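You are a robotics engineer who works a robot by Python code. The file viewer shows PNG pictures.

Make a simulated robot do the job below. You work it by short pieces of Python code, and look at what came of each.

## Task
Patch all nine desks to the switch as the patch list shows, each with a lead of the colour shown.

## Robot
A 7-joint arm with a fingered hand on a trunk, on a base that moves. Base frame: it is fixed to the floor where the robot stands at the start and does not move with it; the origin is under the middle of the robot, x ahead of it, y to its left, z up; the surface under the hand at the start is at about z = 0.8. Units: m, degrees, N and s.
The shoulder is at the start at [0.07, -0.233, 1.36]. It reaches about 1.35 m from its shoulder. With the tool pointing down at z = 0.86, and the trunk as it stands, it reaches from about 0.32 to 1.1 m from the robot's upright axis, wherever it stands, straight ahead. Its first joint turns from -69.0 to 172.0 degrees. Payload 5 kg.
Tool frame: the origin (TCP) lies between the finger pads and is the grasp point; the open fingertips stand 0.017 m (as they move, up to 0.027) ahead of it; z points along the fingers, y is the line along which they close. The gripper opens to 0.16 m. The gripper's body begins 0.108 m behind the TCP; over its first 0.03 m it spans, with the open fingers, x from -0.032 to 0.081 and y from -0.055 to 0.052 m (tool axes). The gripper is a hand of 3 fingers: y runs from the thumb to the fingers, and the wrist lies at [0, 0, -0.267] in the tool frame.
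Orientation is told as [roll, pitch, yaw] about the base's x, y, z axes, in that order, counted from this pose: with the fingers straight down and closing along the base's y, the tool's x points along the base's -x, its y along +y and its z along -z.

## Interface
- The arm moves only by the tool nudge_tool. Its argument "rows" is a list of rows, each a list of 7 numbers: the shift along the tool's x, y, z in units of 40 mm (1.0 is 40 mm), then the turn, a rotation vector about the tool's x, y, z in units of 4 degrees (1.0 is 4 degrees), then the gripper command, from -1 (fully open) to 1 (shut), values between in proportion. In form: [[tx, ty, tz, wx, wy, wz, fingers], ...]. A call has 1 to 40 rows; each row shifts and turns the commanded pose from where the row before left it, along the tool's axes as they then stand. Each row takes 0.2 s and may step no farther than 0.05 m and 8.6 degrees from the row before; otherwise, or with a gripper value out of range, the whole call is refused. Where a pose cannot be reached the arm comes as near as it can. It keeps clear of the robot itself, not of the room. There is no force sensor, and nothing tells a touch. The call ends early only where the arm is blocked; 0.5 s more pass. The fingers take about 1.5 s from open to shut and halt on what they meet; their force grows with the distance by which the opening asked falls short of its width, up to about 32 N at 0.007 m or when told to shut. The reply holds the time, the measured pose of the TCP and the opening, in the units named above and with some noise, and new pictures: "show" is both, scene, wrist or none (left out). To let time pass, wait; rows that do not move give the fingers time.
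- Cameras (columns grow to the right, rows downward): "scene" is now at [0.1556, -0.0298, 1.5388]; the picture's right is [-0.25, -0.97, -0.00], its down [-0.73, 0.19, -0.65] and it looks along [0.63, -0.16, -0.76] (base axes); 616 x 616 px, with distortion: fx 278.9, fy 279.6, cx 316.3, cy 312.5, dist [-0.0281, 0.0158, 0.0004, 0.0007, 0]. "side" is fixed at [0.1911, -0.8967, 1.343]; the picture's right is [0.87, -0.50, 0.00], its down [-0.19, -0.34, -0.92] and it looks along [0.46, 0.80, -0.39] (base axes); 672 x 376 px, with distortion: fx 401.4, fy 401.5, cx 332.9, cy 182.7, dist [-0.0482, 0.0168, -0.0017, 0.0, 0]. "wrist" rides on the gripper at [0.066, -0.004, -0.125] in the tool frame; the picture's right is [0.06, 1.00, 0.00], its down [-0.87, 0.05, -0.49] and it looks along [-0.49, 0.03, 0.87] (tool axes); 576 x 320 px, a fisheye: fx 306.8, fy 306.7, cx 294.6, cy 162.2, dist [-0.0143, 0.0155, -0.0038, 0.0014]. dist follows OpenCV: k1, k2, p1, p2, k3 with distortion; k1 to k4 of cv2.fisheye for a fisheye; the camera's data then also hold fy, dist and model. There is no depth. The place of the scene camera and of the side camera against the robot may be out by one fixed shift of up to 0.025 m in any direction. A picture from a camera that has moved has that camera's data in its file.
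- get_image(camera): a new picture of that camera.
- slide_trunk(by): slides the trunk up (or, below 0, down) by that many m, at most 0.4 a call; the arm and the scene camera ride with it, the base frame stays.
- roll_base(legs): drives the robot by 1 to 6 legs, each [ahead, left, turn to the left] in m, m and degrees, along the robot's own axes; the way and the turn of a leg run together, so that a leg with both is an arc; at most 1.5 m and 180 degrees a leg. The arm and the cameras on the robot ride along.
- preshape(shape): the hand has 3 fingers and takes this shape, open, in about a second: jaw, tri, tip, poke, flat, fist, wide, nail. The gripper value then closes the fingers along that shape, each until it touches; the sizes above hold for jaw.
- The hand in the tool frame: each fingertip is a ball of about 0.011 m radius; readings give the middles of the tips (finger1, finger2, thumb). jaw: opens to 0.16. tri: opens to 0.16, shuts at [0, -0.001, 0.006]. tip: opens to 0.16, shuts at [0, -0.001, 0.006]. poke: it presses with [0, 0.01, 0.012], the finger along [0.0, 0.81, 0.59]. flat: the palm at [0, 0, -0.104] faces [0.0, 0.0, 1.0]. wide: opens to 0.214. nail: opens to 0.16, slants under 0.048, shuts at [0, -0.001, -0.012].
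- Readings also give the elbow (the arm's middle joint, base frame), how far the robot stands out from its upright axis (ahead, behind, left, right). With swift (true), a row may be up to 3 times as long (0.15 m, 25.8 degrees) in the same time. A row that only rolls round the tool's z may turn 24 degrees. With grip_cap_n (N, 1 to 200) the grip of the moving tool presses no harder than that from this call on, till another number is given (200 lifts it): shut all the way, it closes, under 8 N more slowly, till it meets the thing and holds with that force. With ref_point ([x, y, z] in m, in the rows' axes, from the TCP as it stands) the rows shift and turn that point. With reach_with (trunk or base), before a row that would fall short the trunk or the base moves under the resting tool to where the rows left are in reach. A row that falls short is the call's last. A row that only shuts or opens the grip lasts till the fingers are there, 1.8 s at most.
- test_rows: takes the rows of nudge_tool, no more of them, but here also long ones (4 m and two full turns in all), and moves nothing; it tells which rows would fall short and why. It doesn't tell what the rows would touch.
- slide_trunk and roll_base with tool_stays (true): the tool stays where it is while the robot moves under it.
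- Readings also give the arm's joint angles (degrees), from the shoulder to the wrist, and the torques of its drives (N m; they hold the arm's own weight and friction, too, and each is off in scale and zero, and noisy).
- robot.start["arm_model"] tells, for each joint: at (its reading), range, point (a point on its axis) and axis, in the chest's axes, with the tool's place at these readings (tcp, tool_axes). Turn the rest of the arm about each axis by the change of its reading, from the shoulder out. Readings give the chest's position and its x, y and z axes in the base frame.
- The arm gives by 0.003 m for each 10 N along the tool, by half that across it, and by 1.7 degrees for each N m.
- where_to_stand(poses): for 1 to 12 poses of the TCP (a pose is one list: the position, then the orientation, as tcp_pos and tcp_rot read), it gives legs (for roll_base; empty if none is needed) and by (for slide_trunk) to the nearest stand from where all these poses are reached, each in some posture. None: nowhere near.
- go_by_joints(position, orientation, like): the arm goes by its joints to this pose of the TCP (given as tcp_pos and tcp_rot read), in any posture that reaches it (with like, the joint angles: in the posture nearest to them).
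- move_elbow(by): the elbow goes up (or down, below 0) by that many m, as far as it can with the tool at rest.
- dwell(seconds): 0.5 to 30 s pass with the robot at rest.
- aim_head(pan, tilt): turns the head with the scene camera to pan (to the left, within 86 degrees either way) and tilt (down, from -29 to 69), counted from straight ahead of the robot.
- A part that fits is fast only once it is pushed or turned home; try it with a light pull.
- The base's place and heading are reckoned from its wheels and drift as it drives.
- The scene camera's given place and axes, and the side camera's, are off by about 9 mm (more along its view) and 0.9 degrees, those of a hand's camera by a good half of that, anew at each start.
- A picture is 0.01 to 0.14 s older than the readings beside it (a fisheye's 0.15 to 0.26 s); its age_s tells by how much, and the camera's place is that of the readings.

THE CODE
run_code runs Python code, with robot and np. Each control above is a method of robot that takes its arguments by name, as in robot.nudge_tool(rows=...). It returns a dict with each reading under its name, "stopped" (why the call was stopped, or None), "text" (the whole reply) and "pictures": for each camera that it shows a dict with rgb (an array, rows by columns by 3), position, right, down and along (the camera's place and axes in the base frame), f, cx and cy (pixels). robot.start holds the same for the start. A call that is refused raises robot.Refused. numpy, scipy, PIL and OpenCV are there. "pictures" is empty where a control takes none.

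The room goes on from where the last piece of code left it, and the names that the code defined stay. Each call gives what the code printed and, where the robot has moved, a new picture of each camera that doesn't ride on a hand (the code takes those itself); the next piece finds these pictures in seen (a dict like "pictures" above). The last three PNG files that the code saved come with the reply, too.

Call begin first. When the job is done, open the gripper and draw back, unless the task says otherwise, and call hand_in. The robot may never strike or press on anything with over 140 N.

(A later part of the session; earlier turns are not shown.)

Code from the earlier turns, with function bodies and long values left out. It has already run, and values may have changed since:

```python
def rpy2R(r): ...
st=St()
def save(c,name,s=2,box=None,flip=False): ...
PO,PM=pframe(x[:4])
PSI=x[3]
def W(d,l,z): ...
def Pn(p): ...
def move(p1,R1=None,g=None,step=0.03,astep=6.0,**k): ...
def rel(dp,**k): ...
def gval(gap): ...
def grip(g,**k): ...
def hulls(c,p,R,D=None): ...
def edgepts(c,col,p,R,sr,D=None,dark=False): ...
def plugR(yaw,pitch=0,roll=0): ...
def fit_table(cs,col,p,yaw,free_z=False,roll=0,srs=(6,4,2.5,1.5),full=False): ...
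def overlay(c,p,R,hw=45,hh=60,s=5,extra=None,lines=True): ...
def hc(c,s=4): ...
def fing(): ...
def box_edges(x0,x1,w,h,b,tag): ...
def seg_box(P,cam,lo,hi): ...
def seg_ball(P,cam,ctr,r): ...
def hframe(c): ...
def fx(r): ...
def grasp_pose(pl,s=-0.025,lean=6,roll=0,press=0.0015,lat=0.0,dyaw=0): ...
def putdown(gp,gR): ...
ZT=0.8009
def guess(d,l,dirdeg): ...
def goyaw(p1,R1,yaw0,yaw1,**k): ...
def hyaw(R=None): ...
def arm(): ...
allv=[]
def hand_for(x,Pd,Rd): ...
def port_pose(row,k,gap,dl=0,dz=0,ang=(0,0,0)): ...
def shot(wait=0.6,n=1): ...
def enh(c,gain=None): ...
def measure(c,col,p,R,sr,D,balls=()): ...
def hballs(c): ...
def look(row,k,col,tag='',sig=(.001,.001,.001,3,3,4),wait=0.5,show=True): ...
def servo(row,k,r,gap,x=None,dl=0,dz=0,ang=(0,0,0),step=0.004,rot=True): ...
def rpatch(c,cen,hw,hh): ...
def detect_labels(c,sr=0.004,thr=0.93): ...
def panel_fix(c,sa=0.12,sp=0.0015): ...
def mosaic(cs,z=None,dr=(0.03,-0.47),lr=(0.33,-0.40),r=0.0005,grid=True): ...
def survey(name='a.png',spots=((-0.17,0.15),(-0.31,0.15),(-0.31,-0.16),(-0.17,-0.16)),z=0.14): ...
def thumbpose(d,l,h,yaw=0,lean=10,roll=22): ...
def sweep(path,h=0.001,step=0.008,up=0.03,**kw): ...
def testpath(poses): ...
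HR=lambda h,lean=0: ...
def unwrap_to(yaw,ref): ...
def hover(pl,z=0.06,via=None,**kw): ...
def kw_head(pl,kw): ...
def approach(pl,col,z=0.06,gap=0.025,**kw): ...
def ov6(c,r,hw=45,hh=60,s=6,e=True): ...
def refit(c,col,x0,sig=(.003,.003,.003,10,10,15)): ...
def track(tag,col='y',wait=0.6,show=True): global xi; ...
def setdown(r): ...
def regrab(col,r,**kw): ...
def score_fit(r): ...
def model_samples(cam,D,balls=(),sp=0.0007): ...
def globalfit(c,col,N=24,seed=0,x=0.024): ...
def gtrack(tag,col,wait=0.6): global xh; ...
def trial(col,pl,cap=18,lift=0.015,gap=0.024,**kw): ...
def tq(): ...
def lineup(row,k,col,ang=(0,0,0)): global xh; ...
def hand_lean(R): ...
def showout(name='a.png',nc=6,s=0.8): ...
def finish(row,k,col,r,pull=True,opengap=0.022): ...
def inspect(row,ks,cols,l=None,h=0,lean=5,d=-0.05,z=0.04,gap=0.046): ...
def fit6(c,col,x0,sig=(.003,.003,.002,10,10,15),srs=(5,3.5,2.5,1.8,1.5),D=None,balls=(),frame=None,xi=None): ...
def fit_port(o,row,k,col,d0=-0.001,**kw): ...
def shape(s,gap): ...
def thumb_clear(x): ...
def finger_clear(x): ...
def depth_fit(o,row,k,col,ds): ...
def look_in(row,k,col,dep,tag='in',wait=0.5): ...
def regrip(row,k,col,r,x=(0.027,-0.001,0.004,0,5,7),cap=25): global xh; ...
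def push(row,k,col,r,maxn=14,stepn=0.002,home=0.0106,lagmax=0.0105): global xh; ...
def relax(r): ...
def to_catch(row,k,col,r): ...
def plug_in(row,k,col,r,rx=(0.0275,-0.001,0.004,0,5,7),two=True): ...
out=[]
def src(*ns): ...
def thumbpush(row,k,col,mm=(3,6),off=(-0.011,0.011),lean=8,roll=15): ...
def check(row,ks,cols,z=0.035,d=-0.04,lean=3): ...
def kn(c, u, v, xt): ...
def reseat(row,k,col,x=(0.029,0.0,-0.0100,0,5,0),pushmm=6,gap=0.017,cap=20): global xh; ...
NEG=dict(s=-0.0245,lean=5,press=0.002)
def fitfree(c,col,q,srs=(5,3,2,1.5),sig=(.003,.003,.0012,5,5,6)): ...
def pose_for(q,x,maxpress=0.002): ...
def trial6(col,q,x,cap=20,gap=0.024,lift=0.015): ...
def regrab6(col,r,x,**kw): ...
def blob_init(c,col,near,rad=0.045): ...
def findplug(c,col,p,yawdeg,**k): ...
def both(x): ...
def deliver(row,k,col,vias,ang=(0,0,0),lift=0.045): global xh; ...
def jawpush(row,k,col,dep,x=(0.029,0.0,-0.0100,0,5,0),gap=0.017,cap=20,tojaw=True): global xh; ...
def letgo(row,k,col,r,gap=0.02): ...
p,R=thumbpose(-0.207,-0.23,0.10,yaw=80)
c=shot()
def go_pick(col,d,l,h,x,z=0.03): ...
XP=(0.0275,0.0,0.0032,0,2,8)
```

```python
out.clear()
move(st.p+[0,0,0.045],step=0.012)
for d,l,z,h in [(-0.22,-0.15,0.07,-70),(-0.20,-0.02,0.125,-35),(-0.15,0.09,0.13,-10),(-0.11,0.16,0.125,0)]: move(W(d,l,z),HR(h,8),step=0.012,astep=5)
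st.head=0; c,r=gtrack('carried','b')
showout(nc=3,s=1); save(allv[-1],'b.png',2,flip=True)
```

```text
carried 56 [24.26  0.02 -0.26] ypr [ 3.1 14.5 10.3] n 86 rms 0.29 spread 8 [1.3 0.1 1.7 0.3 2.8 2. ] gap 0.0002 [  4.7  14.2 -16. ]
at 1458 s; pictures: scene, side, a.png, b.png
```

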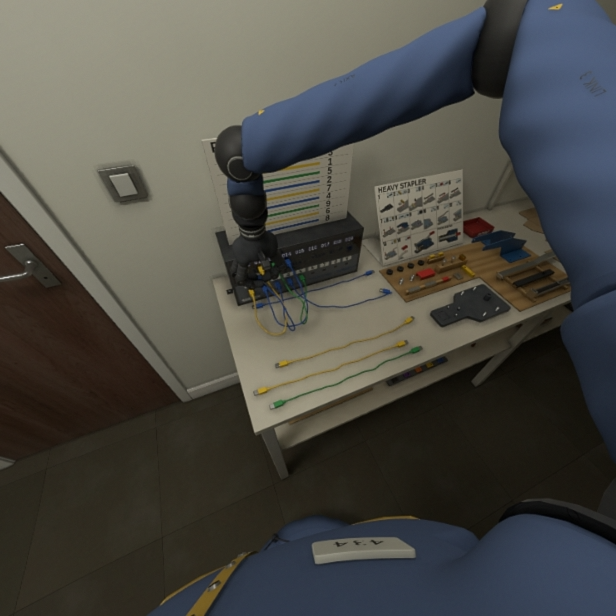

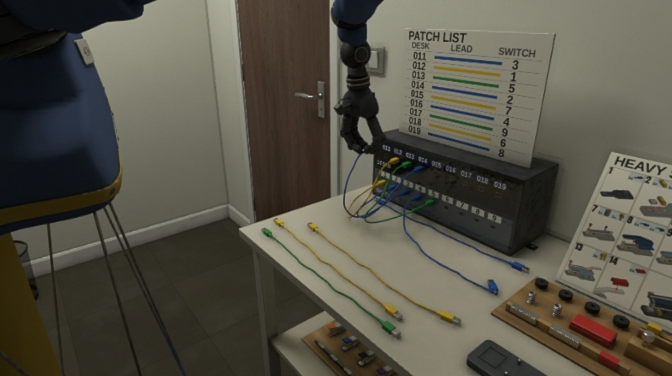

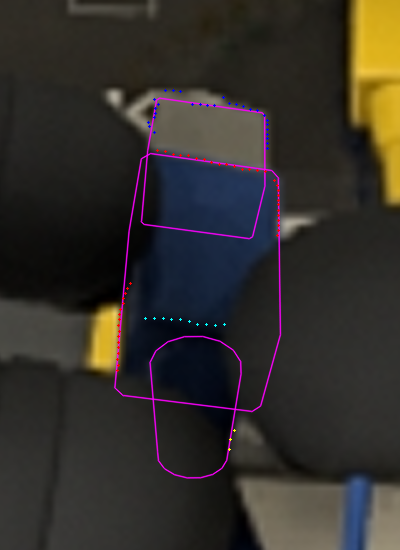

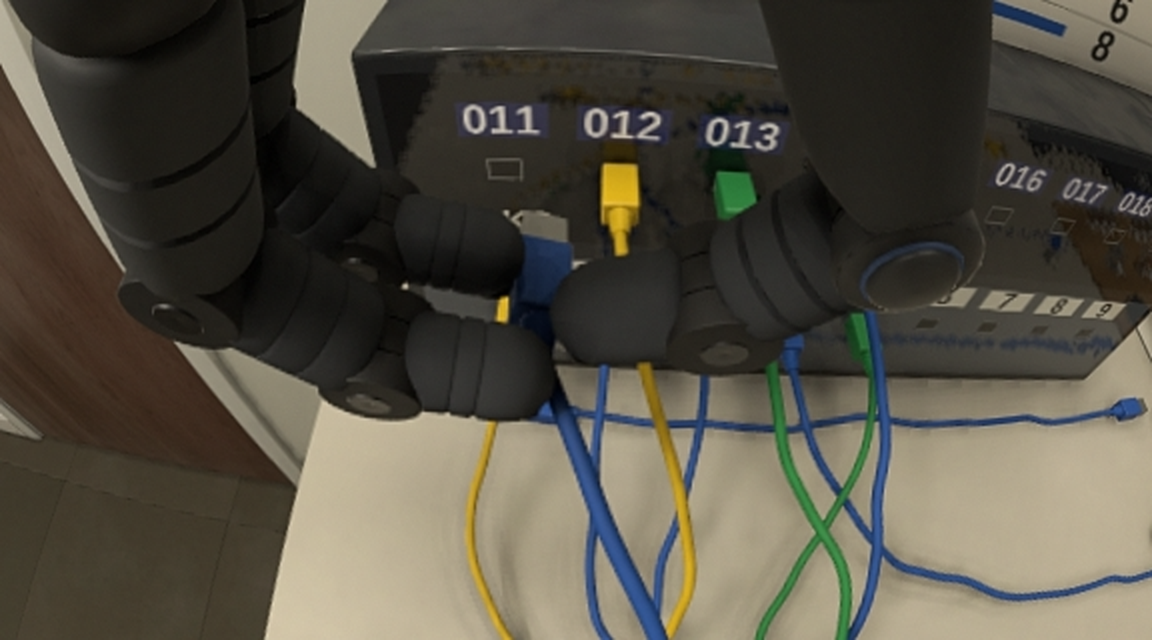

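```python
out.clear()
xh=np.array([0.0256,0.0,-0.0016,2,11,11])
p1,R1=hand_for(xh,*port_pose(1,1,0.035,dz=0.008)); move(p1,R1,step=0.012,astep=4)
r=look(1,1,'b','35',sig=(.002,.002,.0015,5,5,6)); xh=0.5*(xh+r['x'])
p1,R1=hand_for(xh,*port_pose(1,1,0.022,dz=0.003)); move(p1,R1,step=0.01,astep=4)
r=lineup(1,1,'b')
showout(nc=5,s=1)
```

```text
35 tip [-36.5    1.32   8.64] (ref [-36.78   0.73   9.38] ) ang [1.5 1.  4.2] | hand [25.79  0.37 -2.05] ypr [ 3.6 11.9 15.3] n 75 rms 0.19 | lag [-1.6  0.6  1.1] nd 15 gap 0.0002
far tip [-23.11   0.2    2.85] (ref [-23.12   0.03   3.16] ) ang [-0.   0.7  2. ] | hand [25.68  0.37 -1.95] ypr [ 3.  12.1 15.1] n 75 rms 0.18 | lag [-1.3 -0.1  0.3] nd 17 gap 0.0002
9 tip [-8.75  0.28 -0.11] (ref [-9.04  0.13 -0.2 ] ) ang [ 1.1 -0.7  0. ] | hand [25.97  0.31 -1.99] ypr [ 3.5 11.2 14.6] n 78 rms 0.29 | lag [-1.3 -0.2  0. ] nd 17 gap 0.0002
4 tip [-4.56 -0.18 -0.52] (ref [-4.69 -0.23 -0.17] ) ang [0.3 0.6 0.8] | hand [25.9   0.35 -2.21] ypr [ 3.7 11.8 15.1] n 78 rms 0.20 | lag [-2.  -0.4 -0.1] nd 14 gap 0.0002
1 tip [-0.68 -0.09  2.05] (ref [-0.81  0.2   1.21] ) ang [-0.1 -1.6  0.9] | hand [26.07 -0.03 -1.71] ypr [ 2.8  9.8 15.1] n 76 rms 0.19 | lag [-1.8 -0.2  1.1] nd 18 gap 0.0002
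    dtq [-0.24  0.07 -0.34 -0.67  0.01 -0.16  0.  ]
at 1466 s; pictures: scene, side, a.png
```

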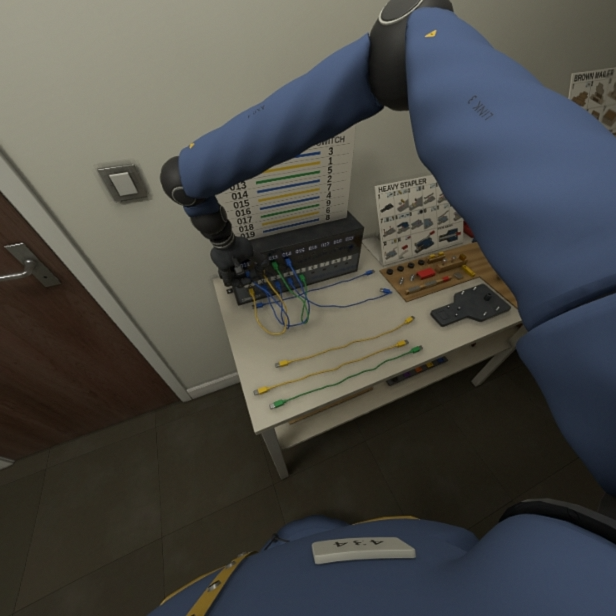

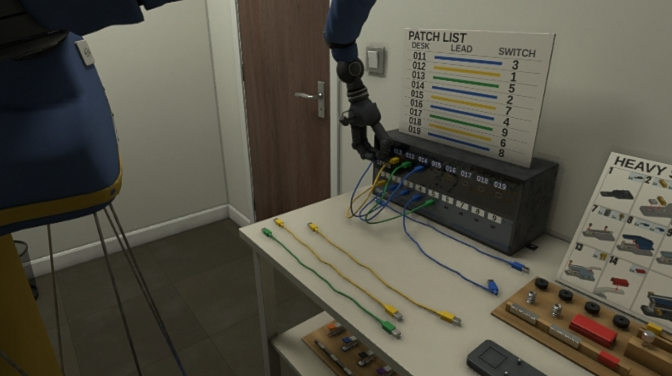

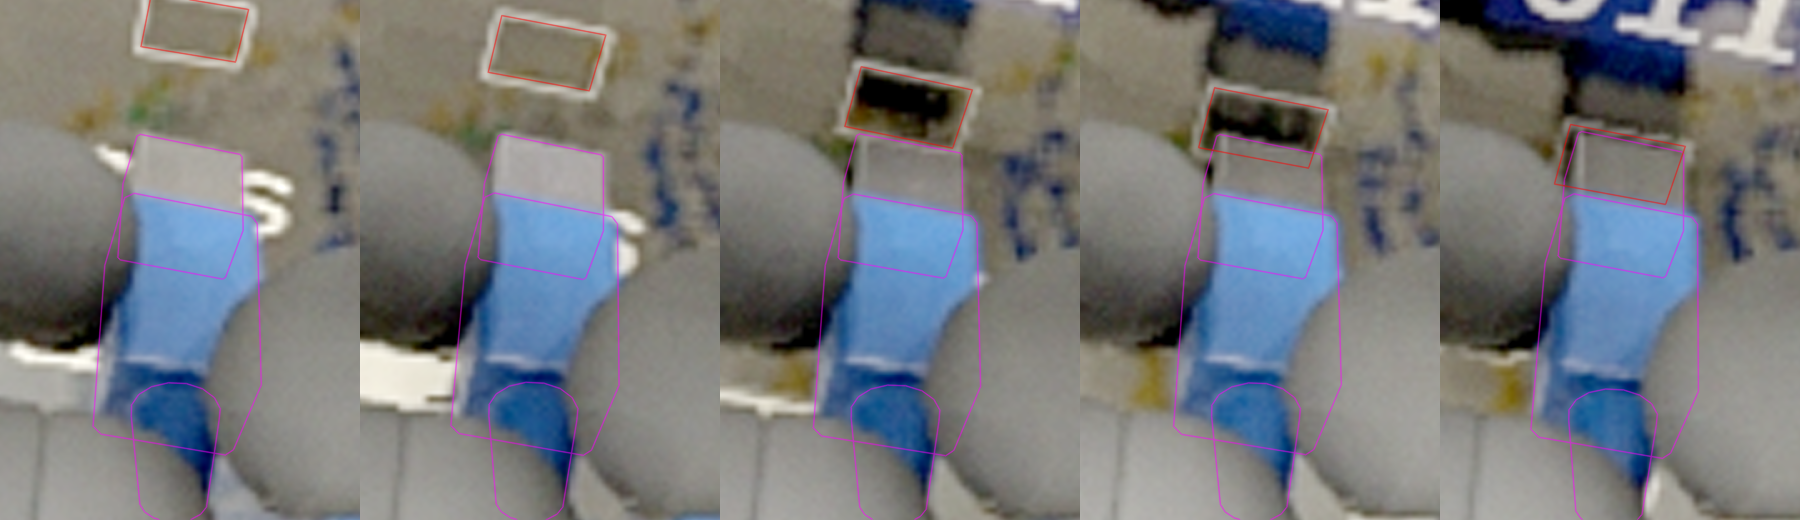

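```python
out.clear()
def touchup(row,k,col,r,tol=0.0006):
    for i in range(3):
        e=0.5*(r['tip']+r['tip0'])
        if np.abs(e[1:]).max()<tol: break
        rel((min(-0.001-e[0],0),-0.85*e[1],-0.85*e[2]),free=False); r=look(row,k,col,'touch')
    st.lag0=(r['o']['tcp']-st.p)@PM
    return r
r=touchup(1,1,'b',r)
r,ok=plug_in(1,1,'b',r,rx=(0.0275,-0.001,0.004,0,5,9)); print(ok)
showout(nc=7,s=0.65)
```

```text
touch tip [-0.4   0.18  1.37] (ref [-0.69  0.55 -0.37] ) ang [-0.3 -3.1 -0.3] | hand [26.36 -0.19 -1.18] ypr [ 2.2  8.6 13.7] n 74 rms 0.21 | lag [-1.5  0.2  0.9] nd 18 gap 0.0002
enter tip [0.69 0.07 0.4 ] (ref [ 0.4   0.53 -0.06] ) ang [-0.6  0.9  0. ] | hand [26.26 -0.1  -1.57] ypr [ 2.8 12.5 14.2] n 65 rms 0.23 | lag [-2.4  0.4  1.5] nd 17 gap 0.0002
      lean 11.5 extra lag 0.9 dtq [-1.48  0.25 -0.59  0.05]
enter tip [2.12 0.59 1.55] (ref [ 1.87  0.69 -0.11] ) ang [ 0.3 -2.8  0.2] | hand [26.31 -0.08 -1.17] ypr [ 3.   8.7 14.4] n 67 rms 0.21 | lag [-2.9  0.6  1.4] nd 18 gap 0.0002
      lean 11.4 extra lag 1.4 dtq [-2.24  0.81 -0.86 -0.06]
enter tip [ 3.58  0.05 -0.17] (ref [ 3.24  0.56 -0.18] ) ang [-1.   2.6  0.3] | hand [26.31 -0.06 -1.65] ypr [ 2.9 14.2 14.5] n 59 rms 0.14 | lag [-3.5  0.4  1.4] nd 18 gap 0.0002
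      lean 11.5 extra lag 2.1 dtq [-3.31  0.83 -1.52 -0.02]
in depth 4.8 (by hand 3.7) ang [-0.6 -1.1  0.1] | hand [27.  -0.1 -2.3  2.3 10.6 14.3] n 48 edge 1.0 | lag [-5.1  0.1  1.5] gap 0.0002
      lean 11.5 extra lag 3.6 dtq [-6.27  1.56 -2.87 -0.01]
in depth 6.3 (by hand 5.6) ang [-0.1 -0.6 -0. ] | hand [27.   0.4 -2.6  2.9 10.9 14.3] n 47 edge 1.0 | lag [-5.7 -0.2  1.8] gap 0.0002
      lean 11.4 extra lag 4.3 dtq [-6.84  1.84 -3.28  0.  ]
open depth 6.4 (by hand 6.5) ang [-0.3 -2.2 -0.6] | hand [27.  -0.1 -0.5  2.5  9.2 13.5] n 121 edge 0.9 | lag [-0.9 -0.3 -0.1] gap 0.0199
placed depth 6.3 (by hand 6.2) ang [ 0.4 -2.1  0.2] | hand [27.6 -0.7  3.7  0.   3.   9.1] n 124 edge 0.9 | lag [-1.  -0.6  0.4] gap 0.0199
gripped depth 6.8 (by hand 6.1) ang [ 0.3 -1.4  0.5] | hand [28.1 -0.1  3.1  0.   3.8  9.3] n 64 edge 0.9 | lag [-1.2 -0.8  0.9] gap 0.0031
in depth 6.8 (by hand 6.9) ang [ 0.3 -1.6  0.6] | hand [28.1  0.   2.9 -0.   3.5  9.4] n 62 edge 0.9 | lag [-3.1 -0.9  1.1] gap 0.0031
      lean 5.2 extra lag 2.1 dtq [-1.11  0.77 -0.96 -0.02]
in depth 7.2 (by hand 7.5) ang [-0.  -1.9  0.5] | hand [27.8  0.   2.8 -0.4  3.4  9.2] n 62 edge 0.9 | lag [-4.4 -0.9  1.2] gap 0.0034
      lean 5.2 extra lag 3.4 dtq [-3.99  2.14 -2.27 -0.06]
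in depth 7.4 (by hand 7.9) ang [-0.1 -1.6  0.6] | hand [27.4 -0.   3.1 -0.5  3.6  9.3] n 62 edge 0.9 | lag [-5.9 -0.7  1. ] gap 0.0035
      lean 5.2 extra lag 4.8 dtq [-5.5   3.31 -3.   -0.04]
in depth 9.7 (by hand 10.0) ang [-0.2 -1.3  0.6] | hand [27.4 -0.1  2.8 -0.5  4.   9.4] n 63 edge 0.9 | lag [-5.5 -0.7  1.2] gap 0.0035
      lean 5.2 extra lag 4.5 dtq [-5.06  3.18 -2.75 -0.09]
in depth 12.6 (by hand 12.5) ang [ 0.2 -1.3  0.1] | hand [27.6  0.2  2.6 -0.1  3.8  9. ] n 62 edge 0.8 | lag [-4.8 -0.8  1.4] gap 0.0034
      lean 5.2 extra lag 3.8 dtq [-3.91  2.14 -2.09 -0.09]
in depth 12.7 (by hand 12.9) ang [ 0.6 -1.6  0.6] | hand [27.4  0.3  2.7  0.3  3.4  9.5] n 61 edge 0.8 | lag [-6.5 -1.   1.4] gap 0.0034
      lean 5.1 extra lag 5.5 dtq [-7.72  3.49 -3.7  -0.07]
in depth 12.8 (by hand 13.0) ang [ 0.6 -1.7  0.4] | hand [27.3  0.3  2.6  0.3  3.3  9.4] n 63 edge 0.9 | lag [-8.3 -0.9  1.5] gap 0.0034
      lean 5.1 extra lag 7.3 dtq [-8.79  4.74 -4.75 -0.02]
HOME
open depth 12.7 (by hand 13.3) ang [ 0.5 -1.3 -0.1] | hand [26.9 -0.   3.3  0.3  3.8  8.9] n 122 edge 0.7 | lag [-0.7 -0.8  0.9] gap 0.0227
home
at 1490 s; pictures: scene, side, a.png
```

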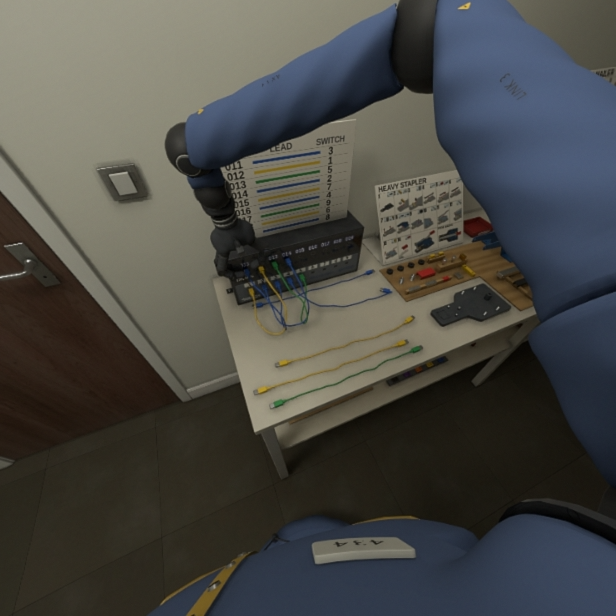

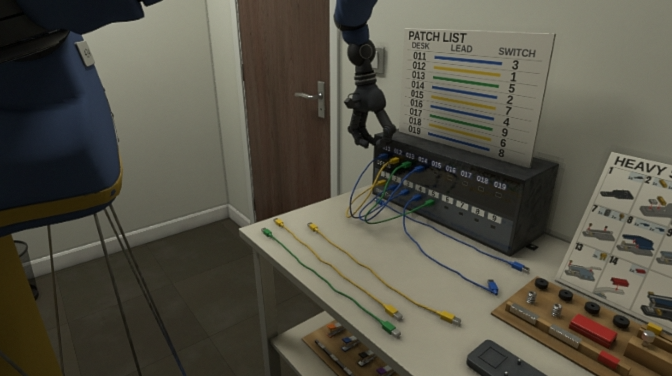

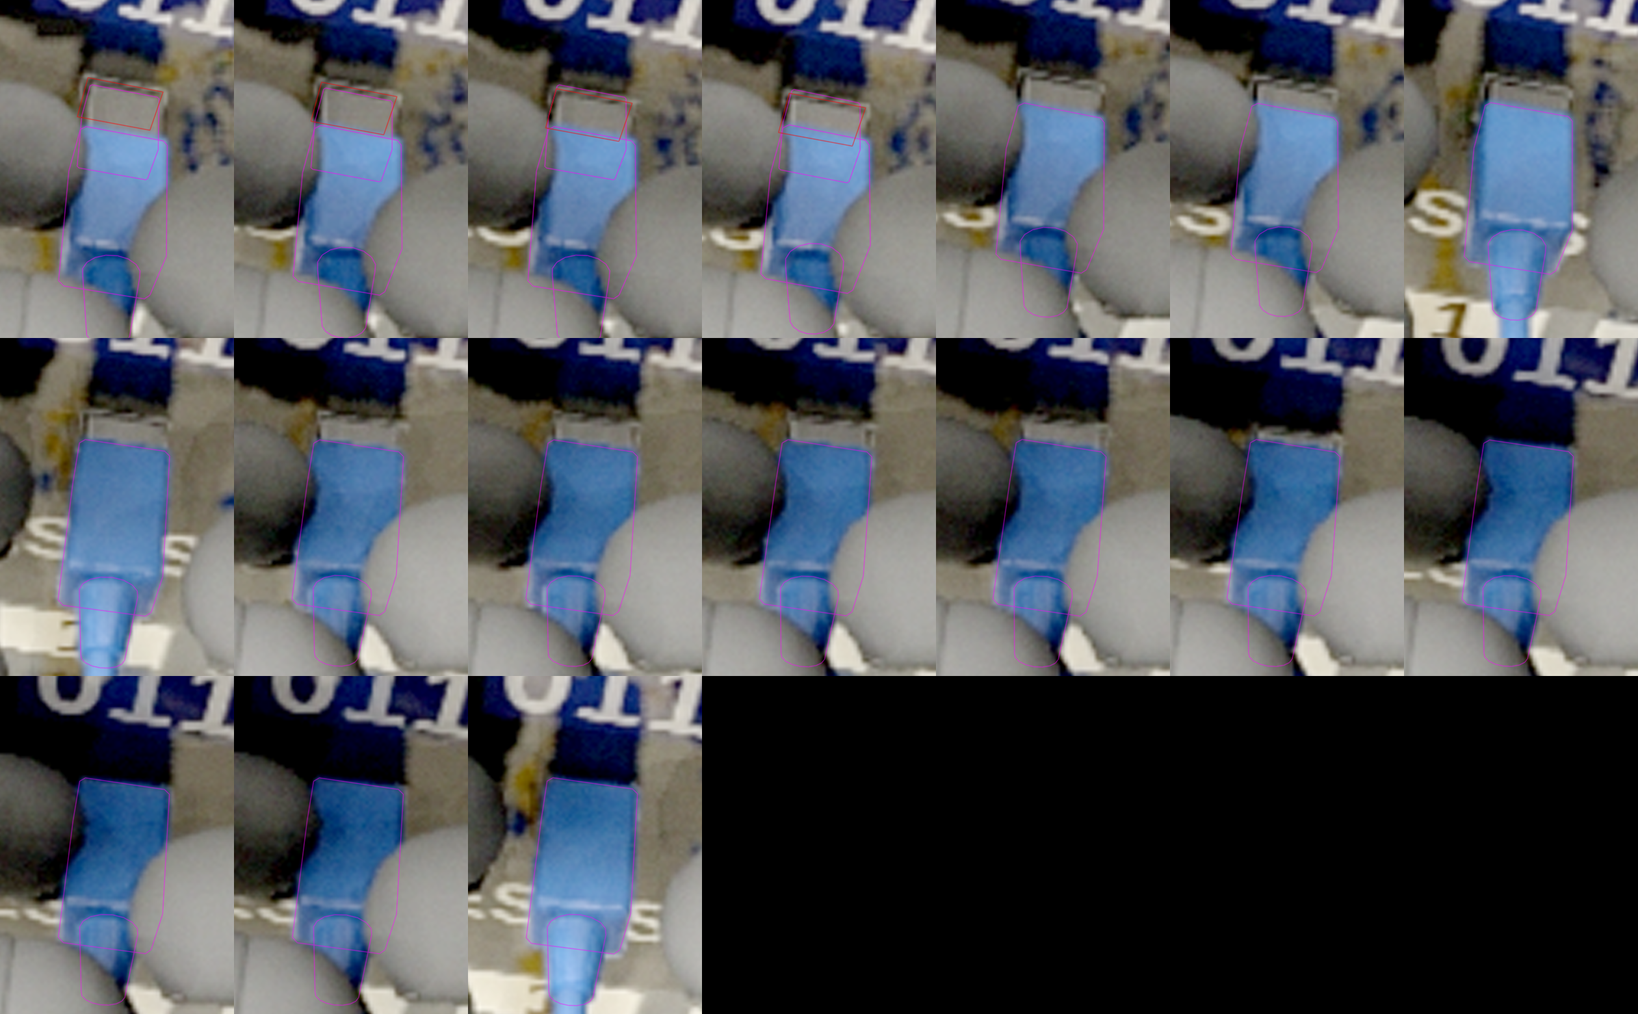

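```python
out.clear()
move(W(-0.05,0.17,0.135),HR(0,3)); grip(gval(0.05))
check(1,[1,2,3,4],'bygb')
rel((-0.05,0,0.03))
showout('b.png',nc=5,s=0.9)
survey(spots=((-0.22,0.10),(-0.33,0.12),(-0.33,-0.14),(-0.17,-0.18)),z=0.15); st.head=0
```

```text
port 1 1 depth 12.4 (by hand -0.4) ang [ 0.4  0.3 -1.6] | hand [ 38.1  -0.1 -37.9   0.5   3.1  -1.4] n 125 edge 0.6 | lag [-0.3  0.5  1.1] gap 0.0496
port 1 2 depth 12.0 (by hand -0.6) ang [ 0.1 -1.5 -0.6] | hand [ 37.9  -0.5 -37.6   0.1   1.4  -0.4] n 125 edge 0.6 | lag [-0.7  0.6  0.7] gap 0.0496
port 1 3 depth 12.5 (by hand -2.2) ang [-0.  -1.4 -0.4] | hand [ 40.2  -0.2 -36.8  -0.    1.5  -0.2] n 123 edge 0.6 | lag [-2.   0.6  0.4] gap 0.0496
port 1 4 depth 12.3 (by hand -1.7) ang [ 0.  -0.6 -1.8] | hand [ 38.9  -0.1 -39.    0.    2.8  -1.7] n 123 edge 0.6 | lag [-1.5  0.3  1.6] gap 0.0496
at 1508 s; pictures: scene, side, b.png, a.png
```

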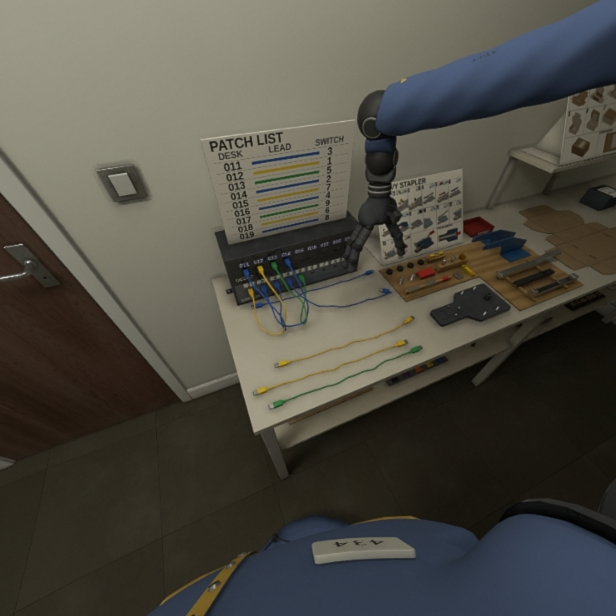

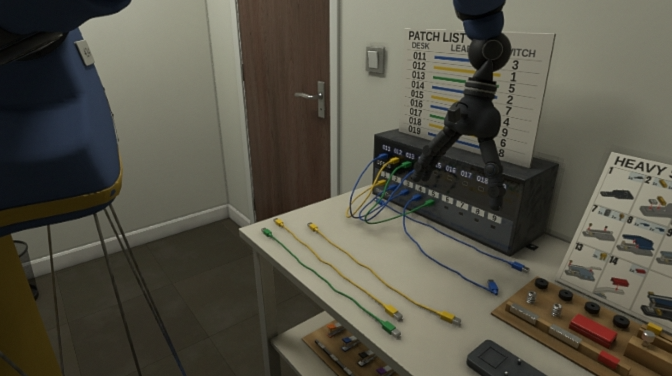

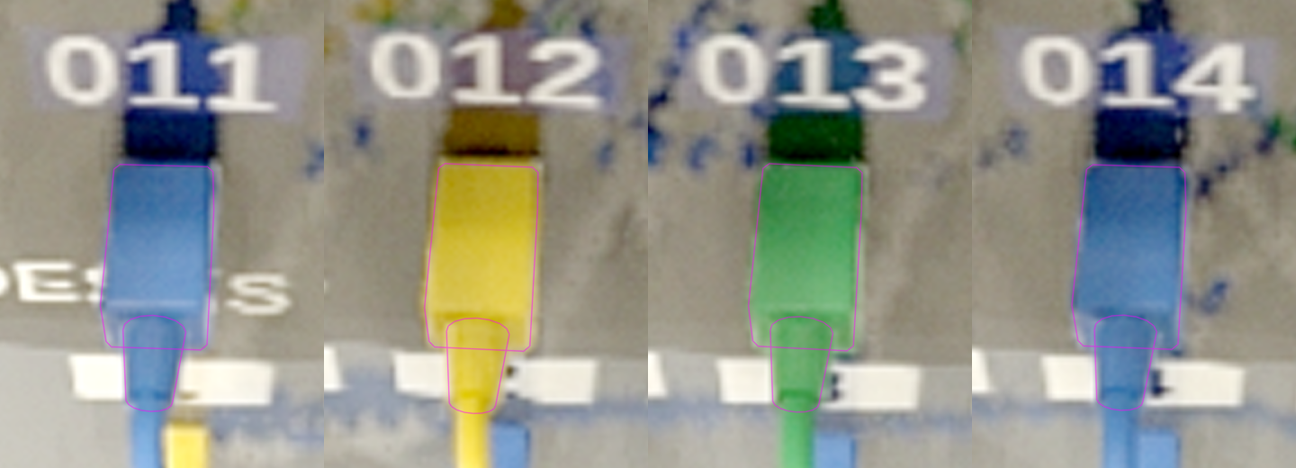

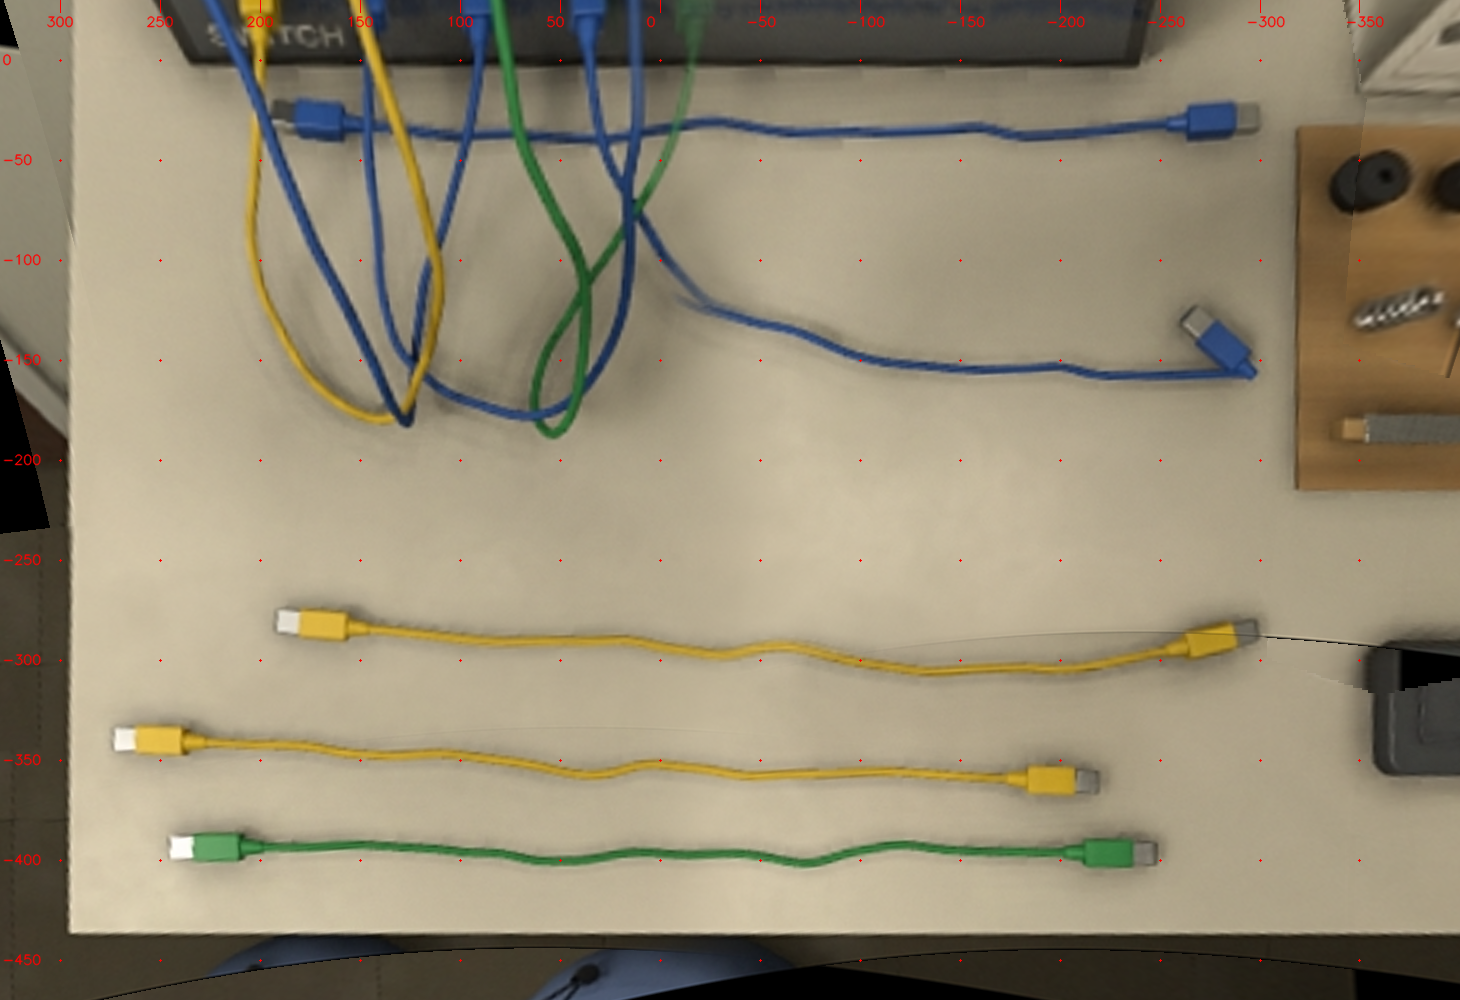

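```python
def comb(path,yaw=80,look_at=None):
    move(W(path[0][0]-0.05,path[0][1],max(Pn(st.p)[2],0.10)),HR(0,0),step=0.03) if abs(st.head)<5 else None
    if abs(st.g-gval(0.10))>0.01: grip(gval(0.10))
    p,R=thumbpose(*path[0],0.10,yaw=yaw); goyaw(p,R,PSI+st.head,PSI+yaw) if abs(yaw-st.head)>1 else move(p,R); st.head=yaw
    sweep(path,yaw=yaw,step=0.008)
    move(*thumbpose(*path[-1],0.11,yaw=yaw))
    if look_at is not None: return peek(*look_at)
def peek(d,l,z=0.10,name='a.png'):
    if Pn(st.p)[2]<z-0.04: move(st.p+[0,0,z-Pn(st.p)[2]])
    goyaw(W(d,l,z),rpy2R([0,12,PSI]),PSI+st.head,PSI) if abs(st.head)>1 else move(W(d,l,z),rpy2R([0,12,PSI])); st.head=0
    if st.g>-1: grip(-1)
    c=shot(); save(mosaic([c],dr=(min(d+0.22,0.02),d-0.15),lr=(l+0.22,l-0.2),r=0.0004),name,1); return c
c=comb([(-0.13,-0.14),(-0.19,-0.13),(-0.245,-0.115)],look_at=(-0.21,-0.16))
```

```text
at 1527 s; pictures: scene, side, a.png
```

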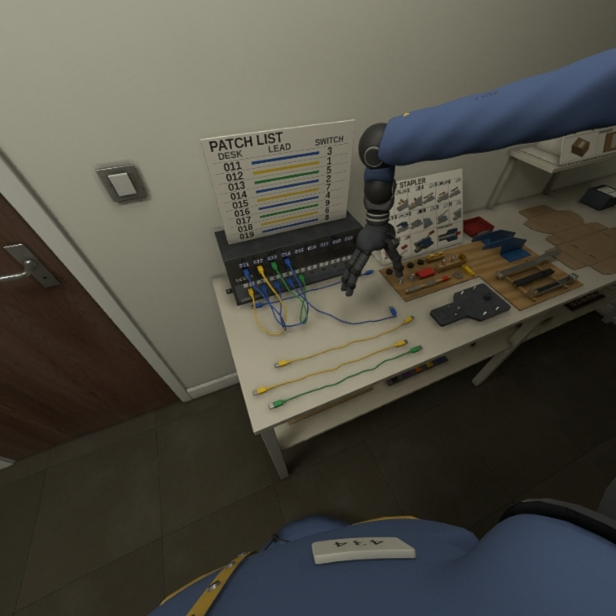

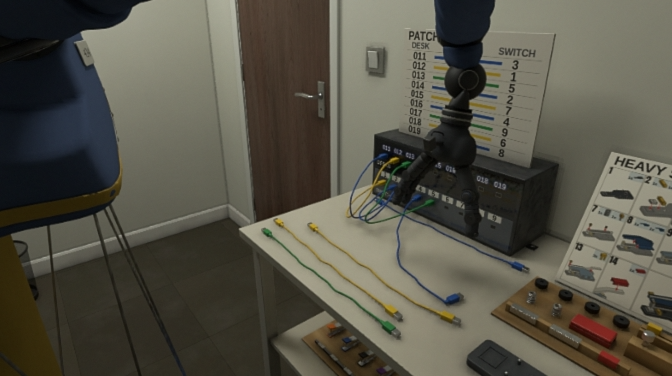

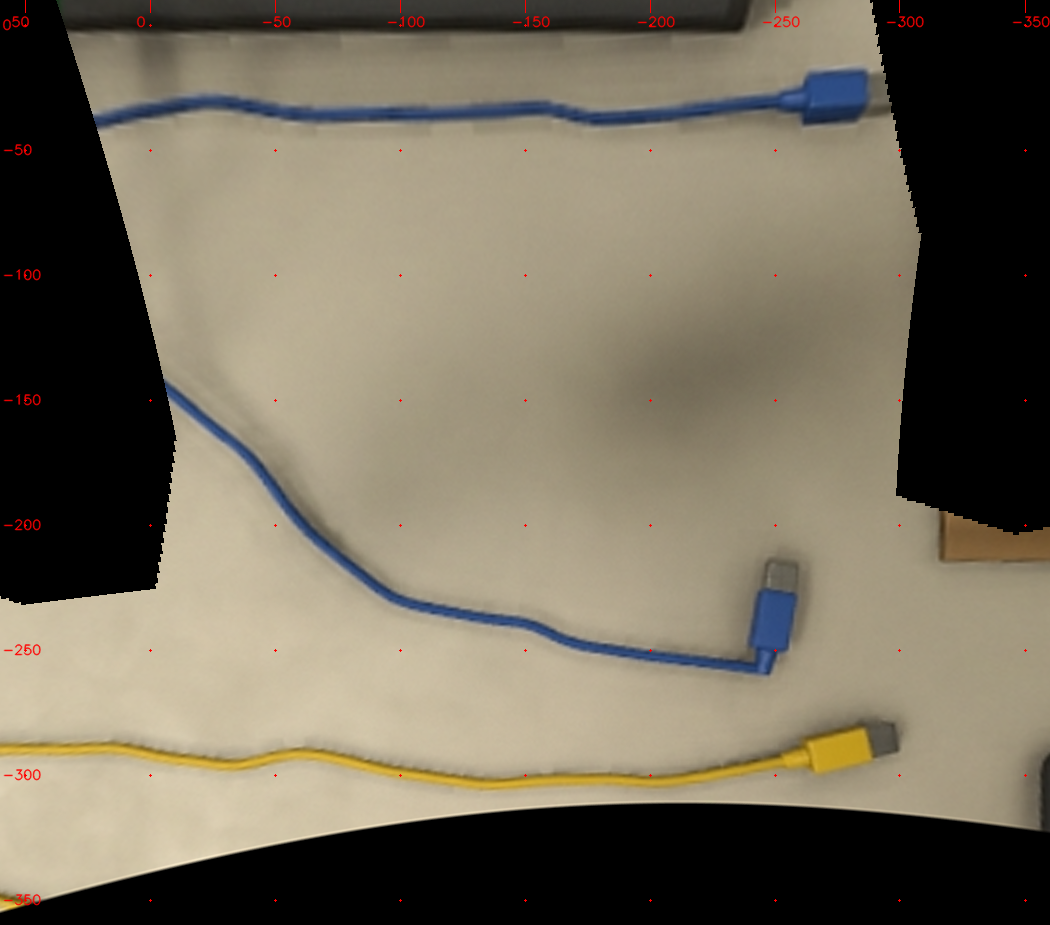

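```python
comb([(-0.218,-0.228),(-0.218,-0.245),(-0.222,-0.262)],yaw=20)
c=comb([(-0.275,-0.20),(-0.22,-0.215),(-0.185,-0.235)],yaw=20,look_at=(-0.21,-0.16))
```

```text
at 1551 s; pictures: scene, side, a.png
```

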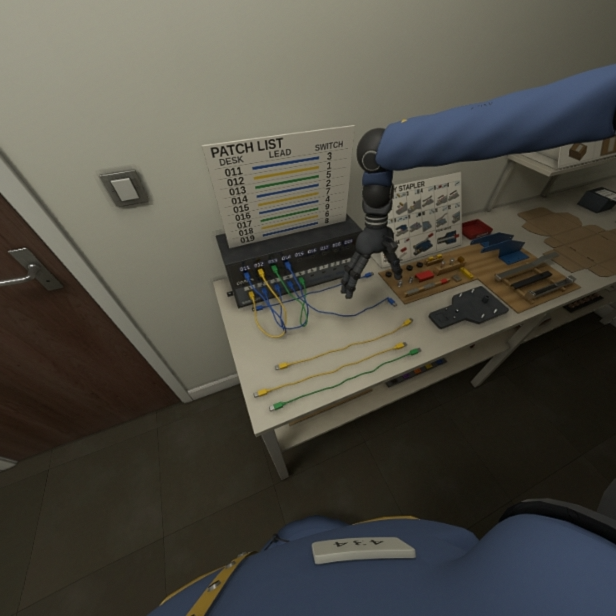

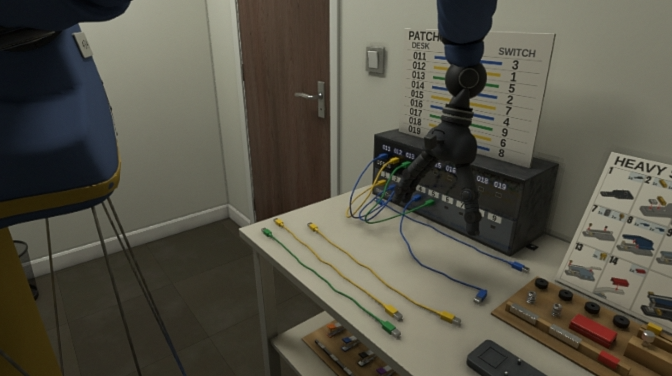

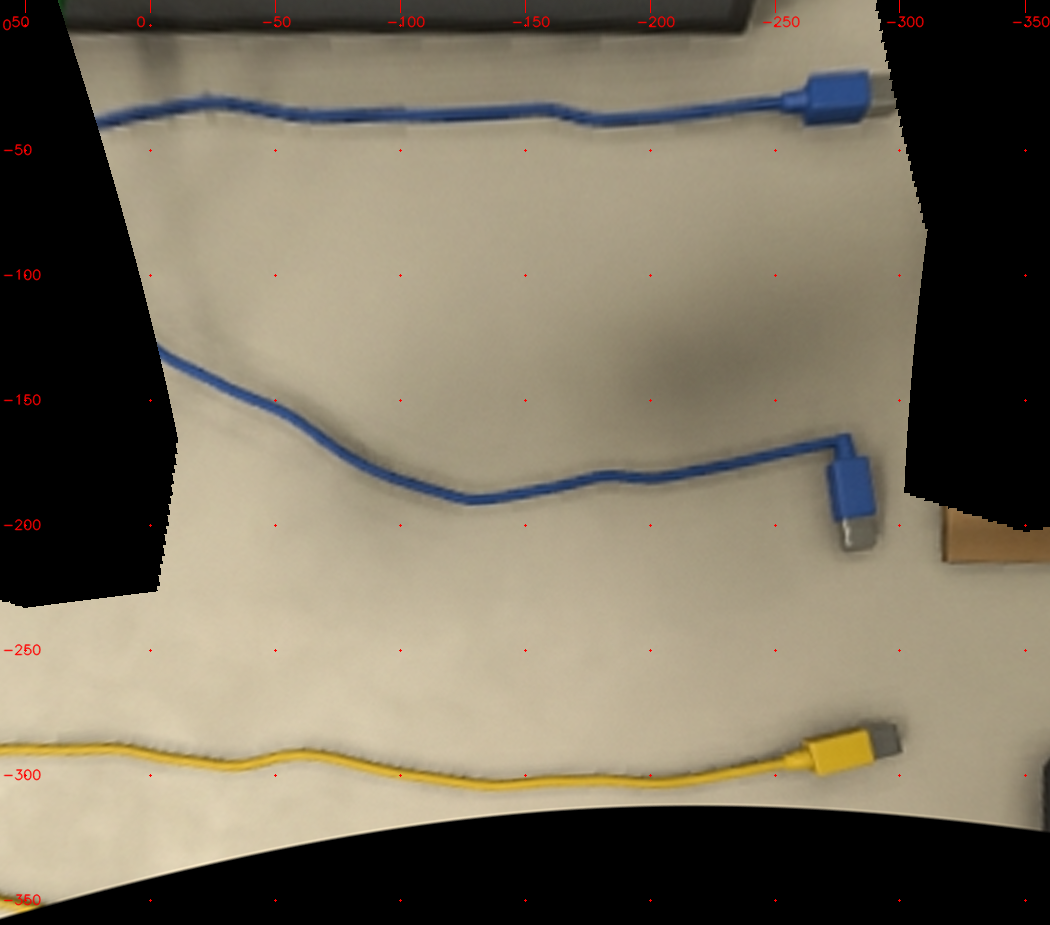

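```python
out.clear()
XN=(0.0245,-0.001,0.0053,0,4.5,0)
r=go_pick('y',-0.290,-0.276,-78,XN)
showout(nc=3,s=1); save(allv[-1],'b.png',2,flip=True)
```

```text
found [-289.81 -289.56  -53.75] ypr [-77.3  -2.8  -0.3] n 160 rms 0.17 139
lies [-290.15 -288.23  -54.35] ypr [-77.   -2.6   0.3] n 159 rms 0.17
lowest tip -3.9
[-0.   1.2 -0.1] 0.024 [[15.0, 21.9, -11.8], [-15.2, 22.3, -11.7], [0.5, -24.1, -13.7]]
open [24.56 -0.58  2.78] ypr [-0.2  4.7  0.8] n 157 rms 0.19
firm 58 [18.29 -0.09 -1.57] ypr [ 5.6 24.2  3.5] n 72 rms 0.20 spread 3 [0.8 0.1 1.2 0.1 0.5 1.1] gap 0.0011 [  5.5  13.8 -16.5]
clear -3.2 -7.2
at 1568 s; pictures: scene, side, a.png, b.png
```

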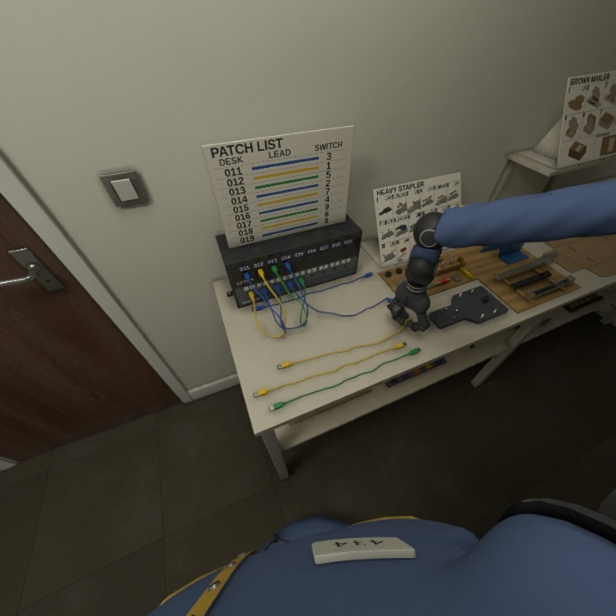

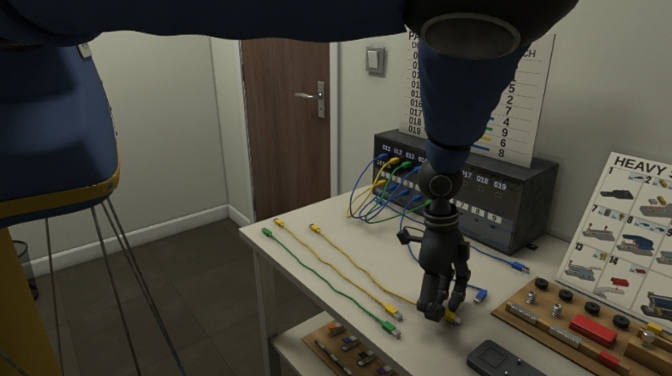

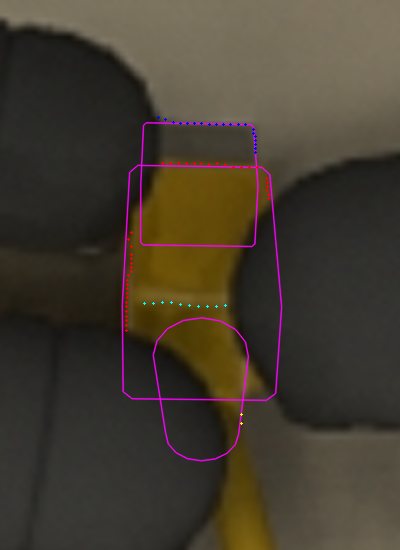

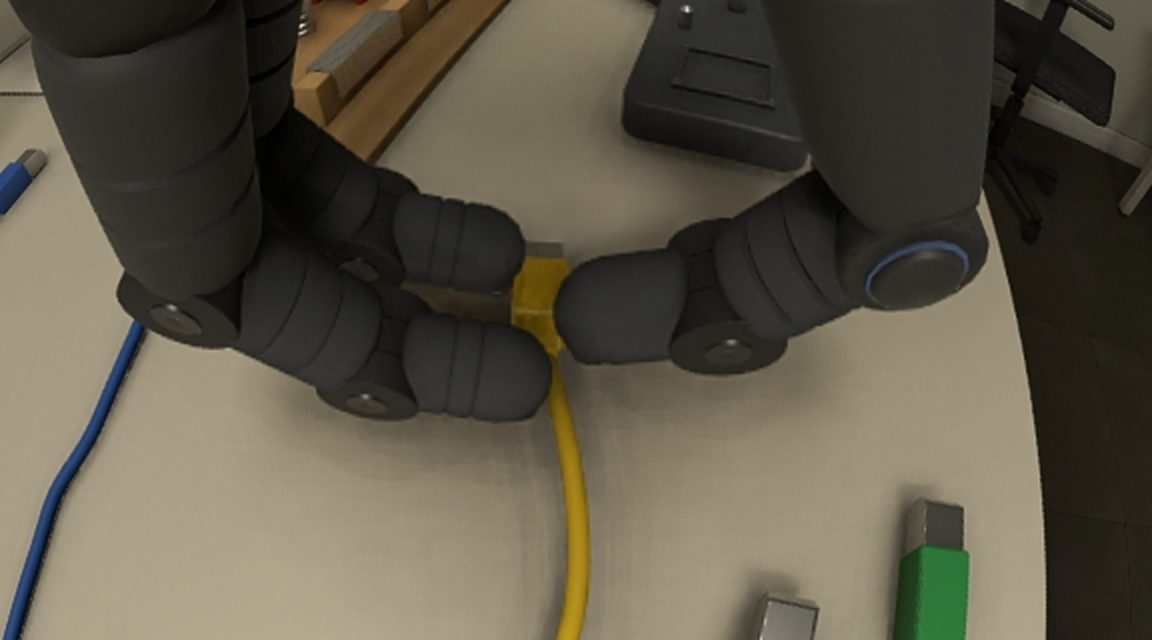

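```python
def as_pl(q):
    p=q['p'].copy(); p[2]=ZT+0.0055; return dict(p=p,yaw=PSI+q['x'][3])
def regrab_old(col,r,**kw):
    pl=setdown(r); h=unwrap_to(pl['yaw']-PSI,st.head)
    move(st.p+[0,0,0.012],HR(h,3),g=gval(0.05)); grip(gval(0.05)); c=shot()
    q=findplug(c,col,pl['p'],h); print('found',fx(q),round(q['score'])); assert q['score']>70
    st.head=q['x'][3]; pl=as_pl(q); gp,gR=grasp_pose(pl,**kw); move(gp+[0,0,0.02],gR); grip(gval(0.024))
    r=trial(col,pl,cap=20,**kw)[3]; print('clear',round(thumb_clear(xh),1),round(finger_clear(xh),1)); return r
def pick_old(col,d,l,h,z=0.03,**kw):
    g=guess(d,l,h); gp,gR=grasp_pose(g,**kw)
    if st.g<gval(0.06)-0.01: grip(gval(0.05))
    if abs(h-st.head)>1: goyaw(gp+[0,0,0.07],gR,PSI+st.head,PSI+h)
    else: move(gp+[0,0,0.07],gR)
    st.head=h; move(gp+[0,0,z],gR,step=0.02); c=shot(); st.c=c
    q=findplug(c,col,g['p'],h); print('found',fx(q),round(q['score'])); assert q['score']>70
    st.head=q['x'][3]; pl=as_pl(q); gp,gR=grasp_pose(pl,**kw); move(gp+[0,0,0.02],gR); grip(gval(0.024))
    r=trial(col,pl,cap=20,**kw)[3]; print('clear',round(thumb_clear(xh),1),round(finger_clear(xh),1)); return r
out.clear()
rel((0.005,0.015,0.003))
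r=regrab_old('y',r,**NEG)
showout(nc=3,s=1)
```

```text
found [-278.9  -275.77  -53.84] ypr [-64.7  -2.3  -0.2] n 161 rms 0.17 149
[0.6 0.8 0.8] 0.0245 [[15.2, 22.6, -13.2], [-15.0, 22.2, -12.4], [-0.3, -23.8, -14.3]]
open [24.5  -1.78  5.51] ypr [-0.   3.   0.4] n 158 rms 0.18
firm 93 [26.64 -0.33  4.92] ypr [ 3.3 -0.1 -3.4] n 113 rms 0.15 spread 1 [0. 0. 0. 0. 0. 0.] gap 0.0043 [  6.2  15.2 -17.6]
clear -3.1 1.5
at 1587 s; pictures: scene, side, a.png
```

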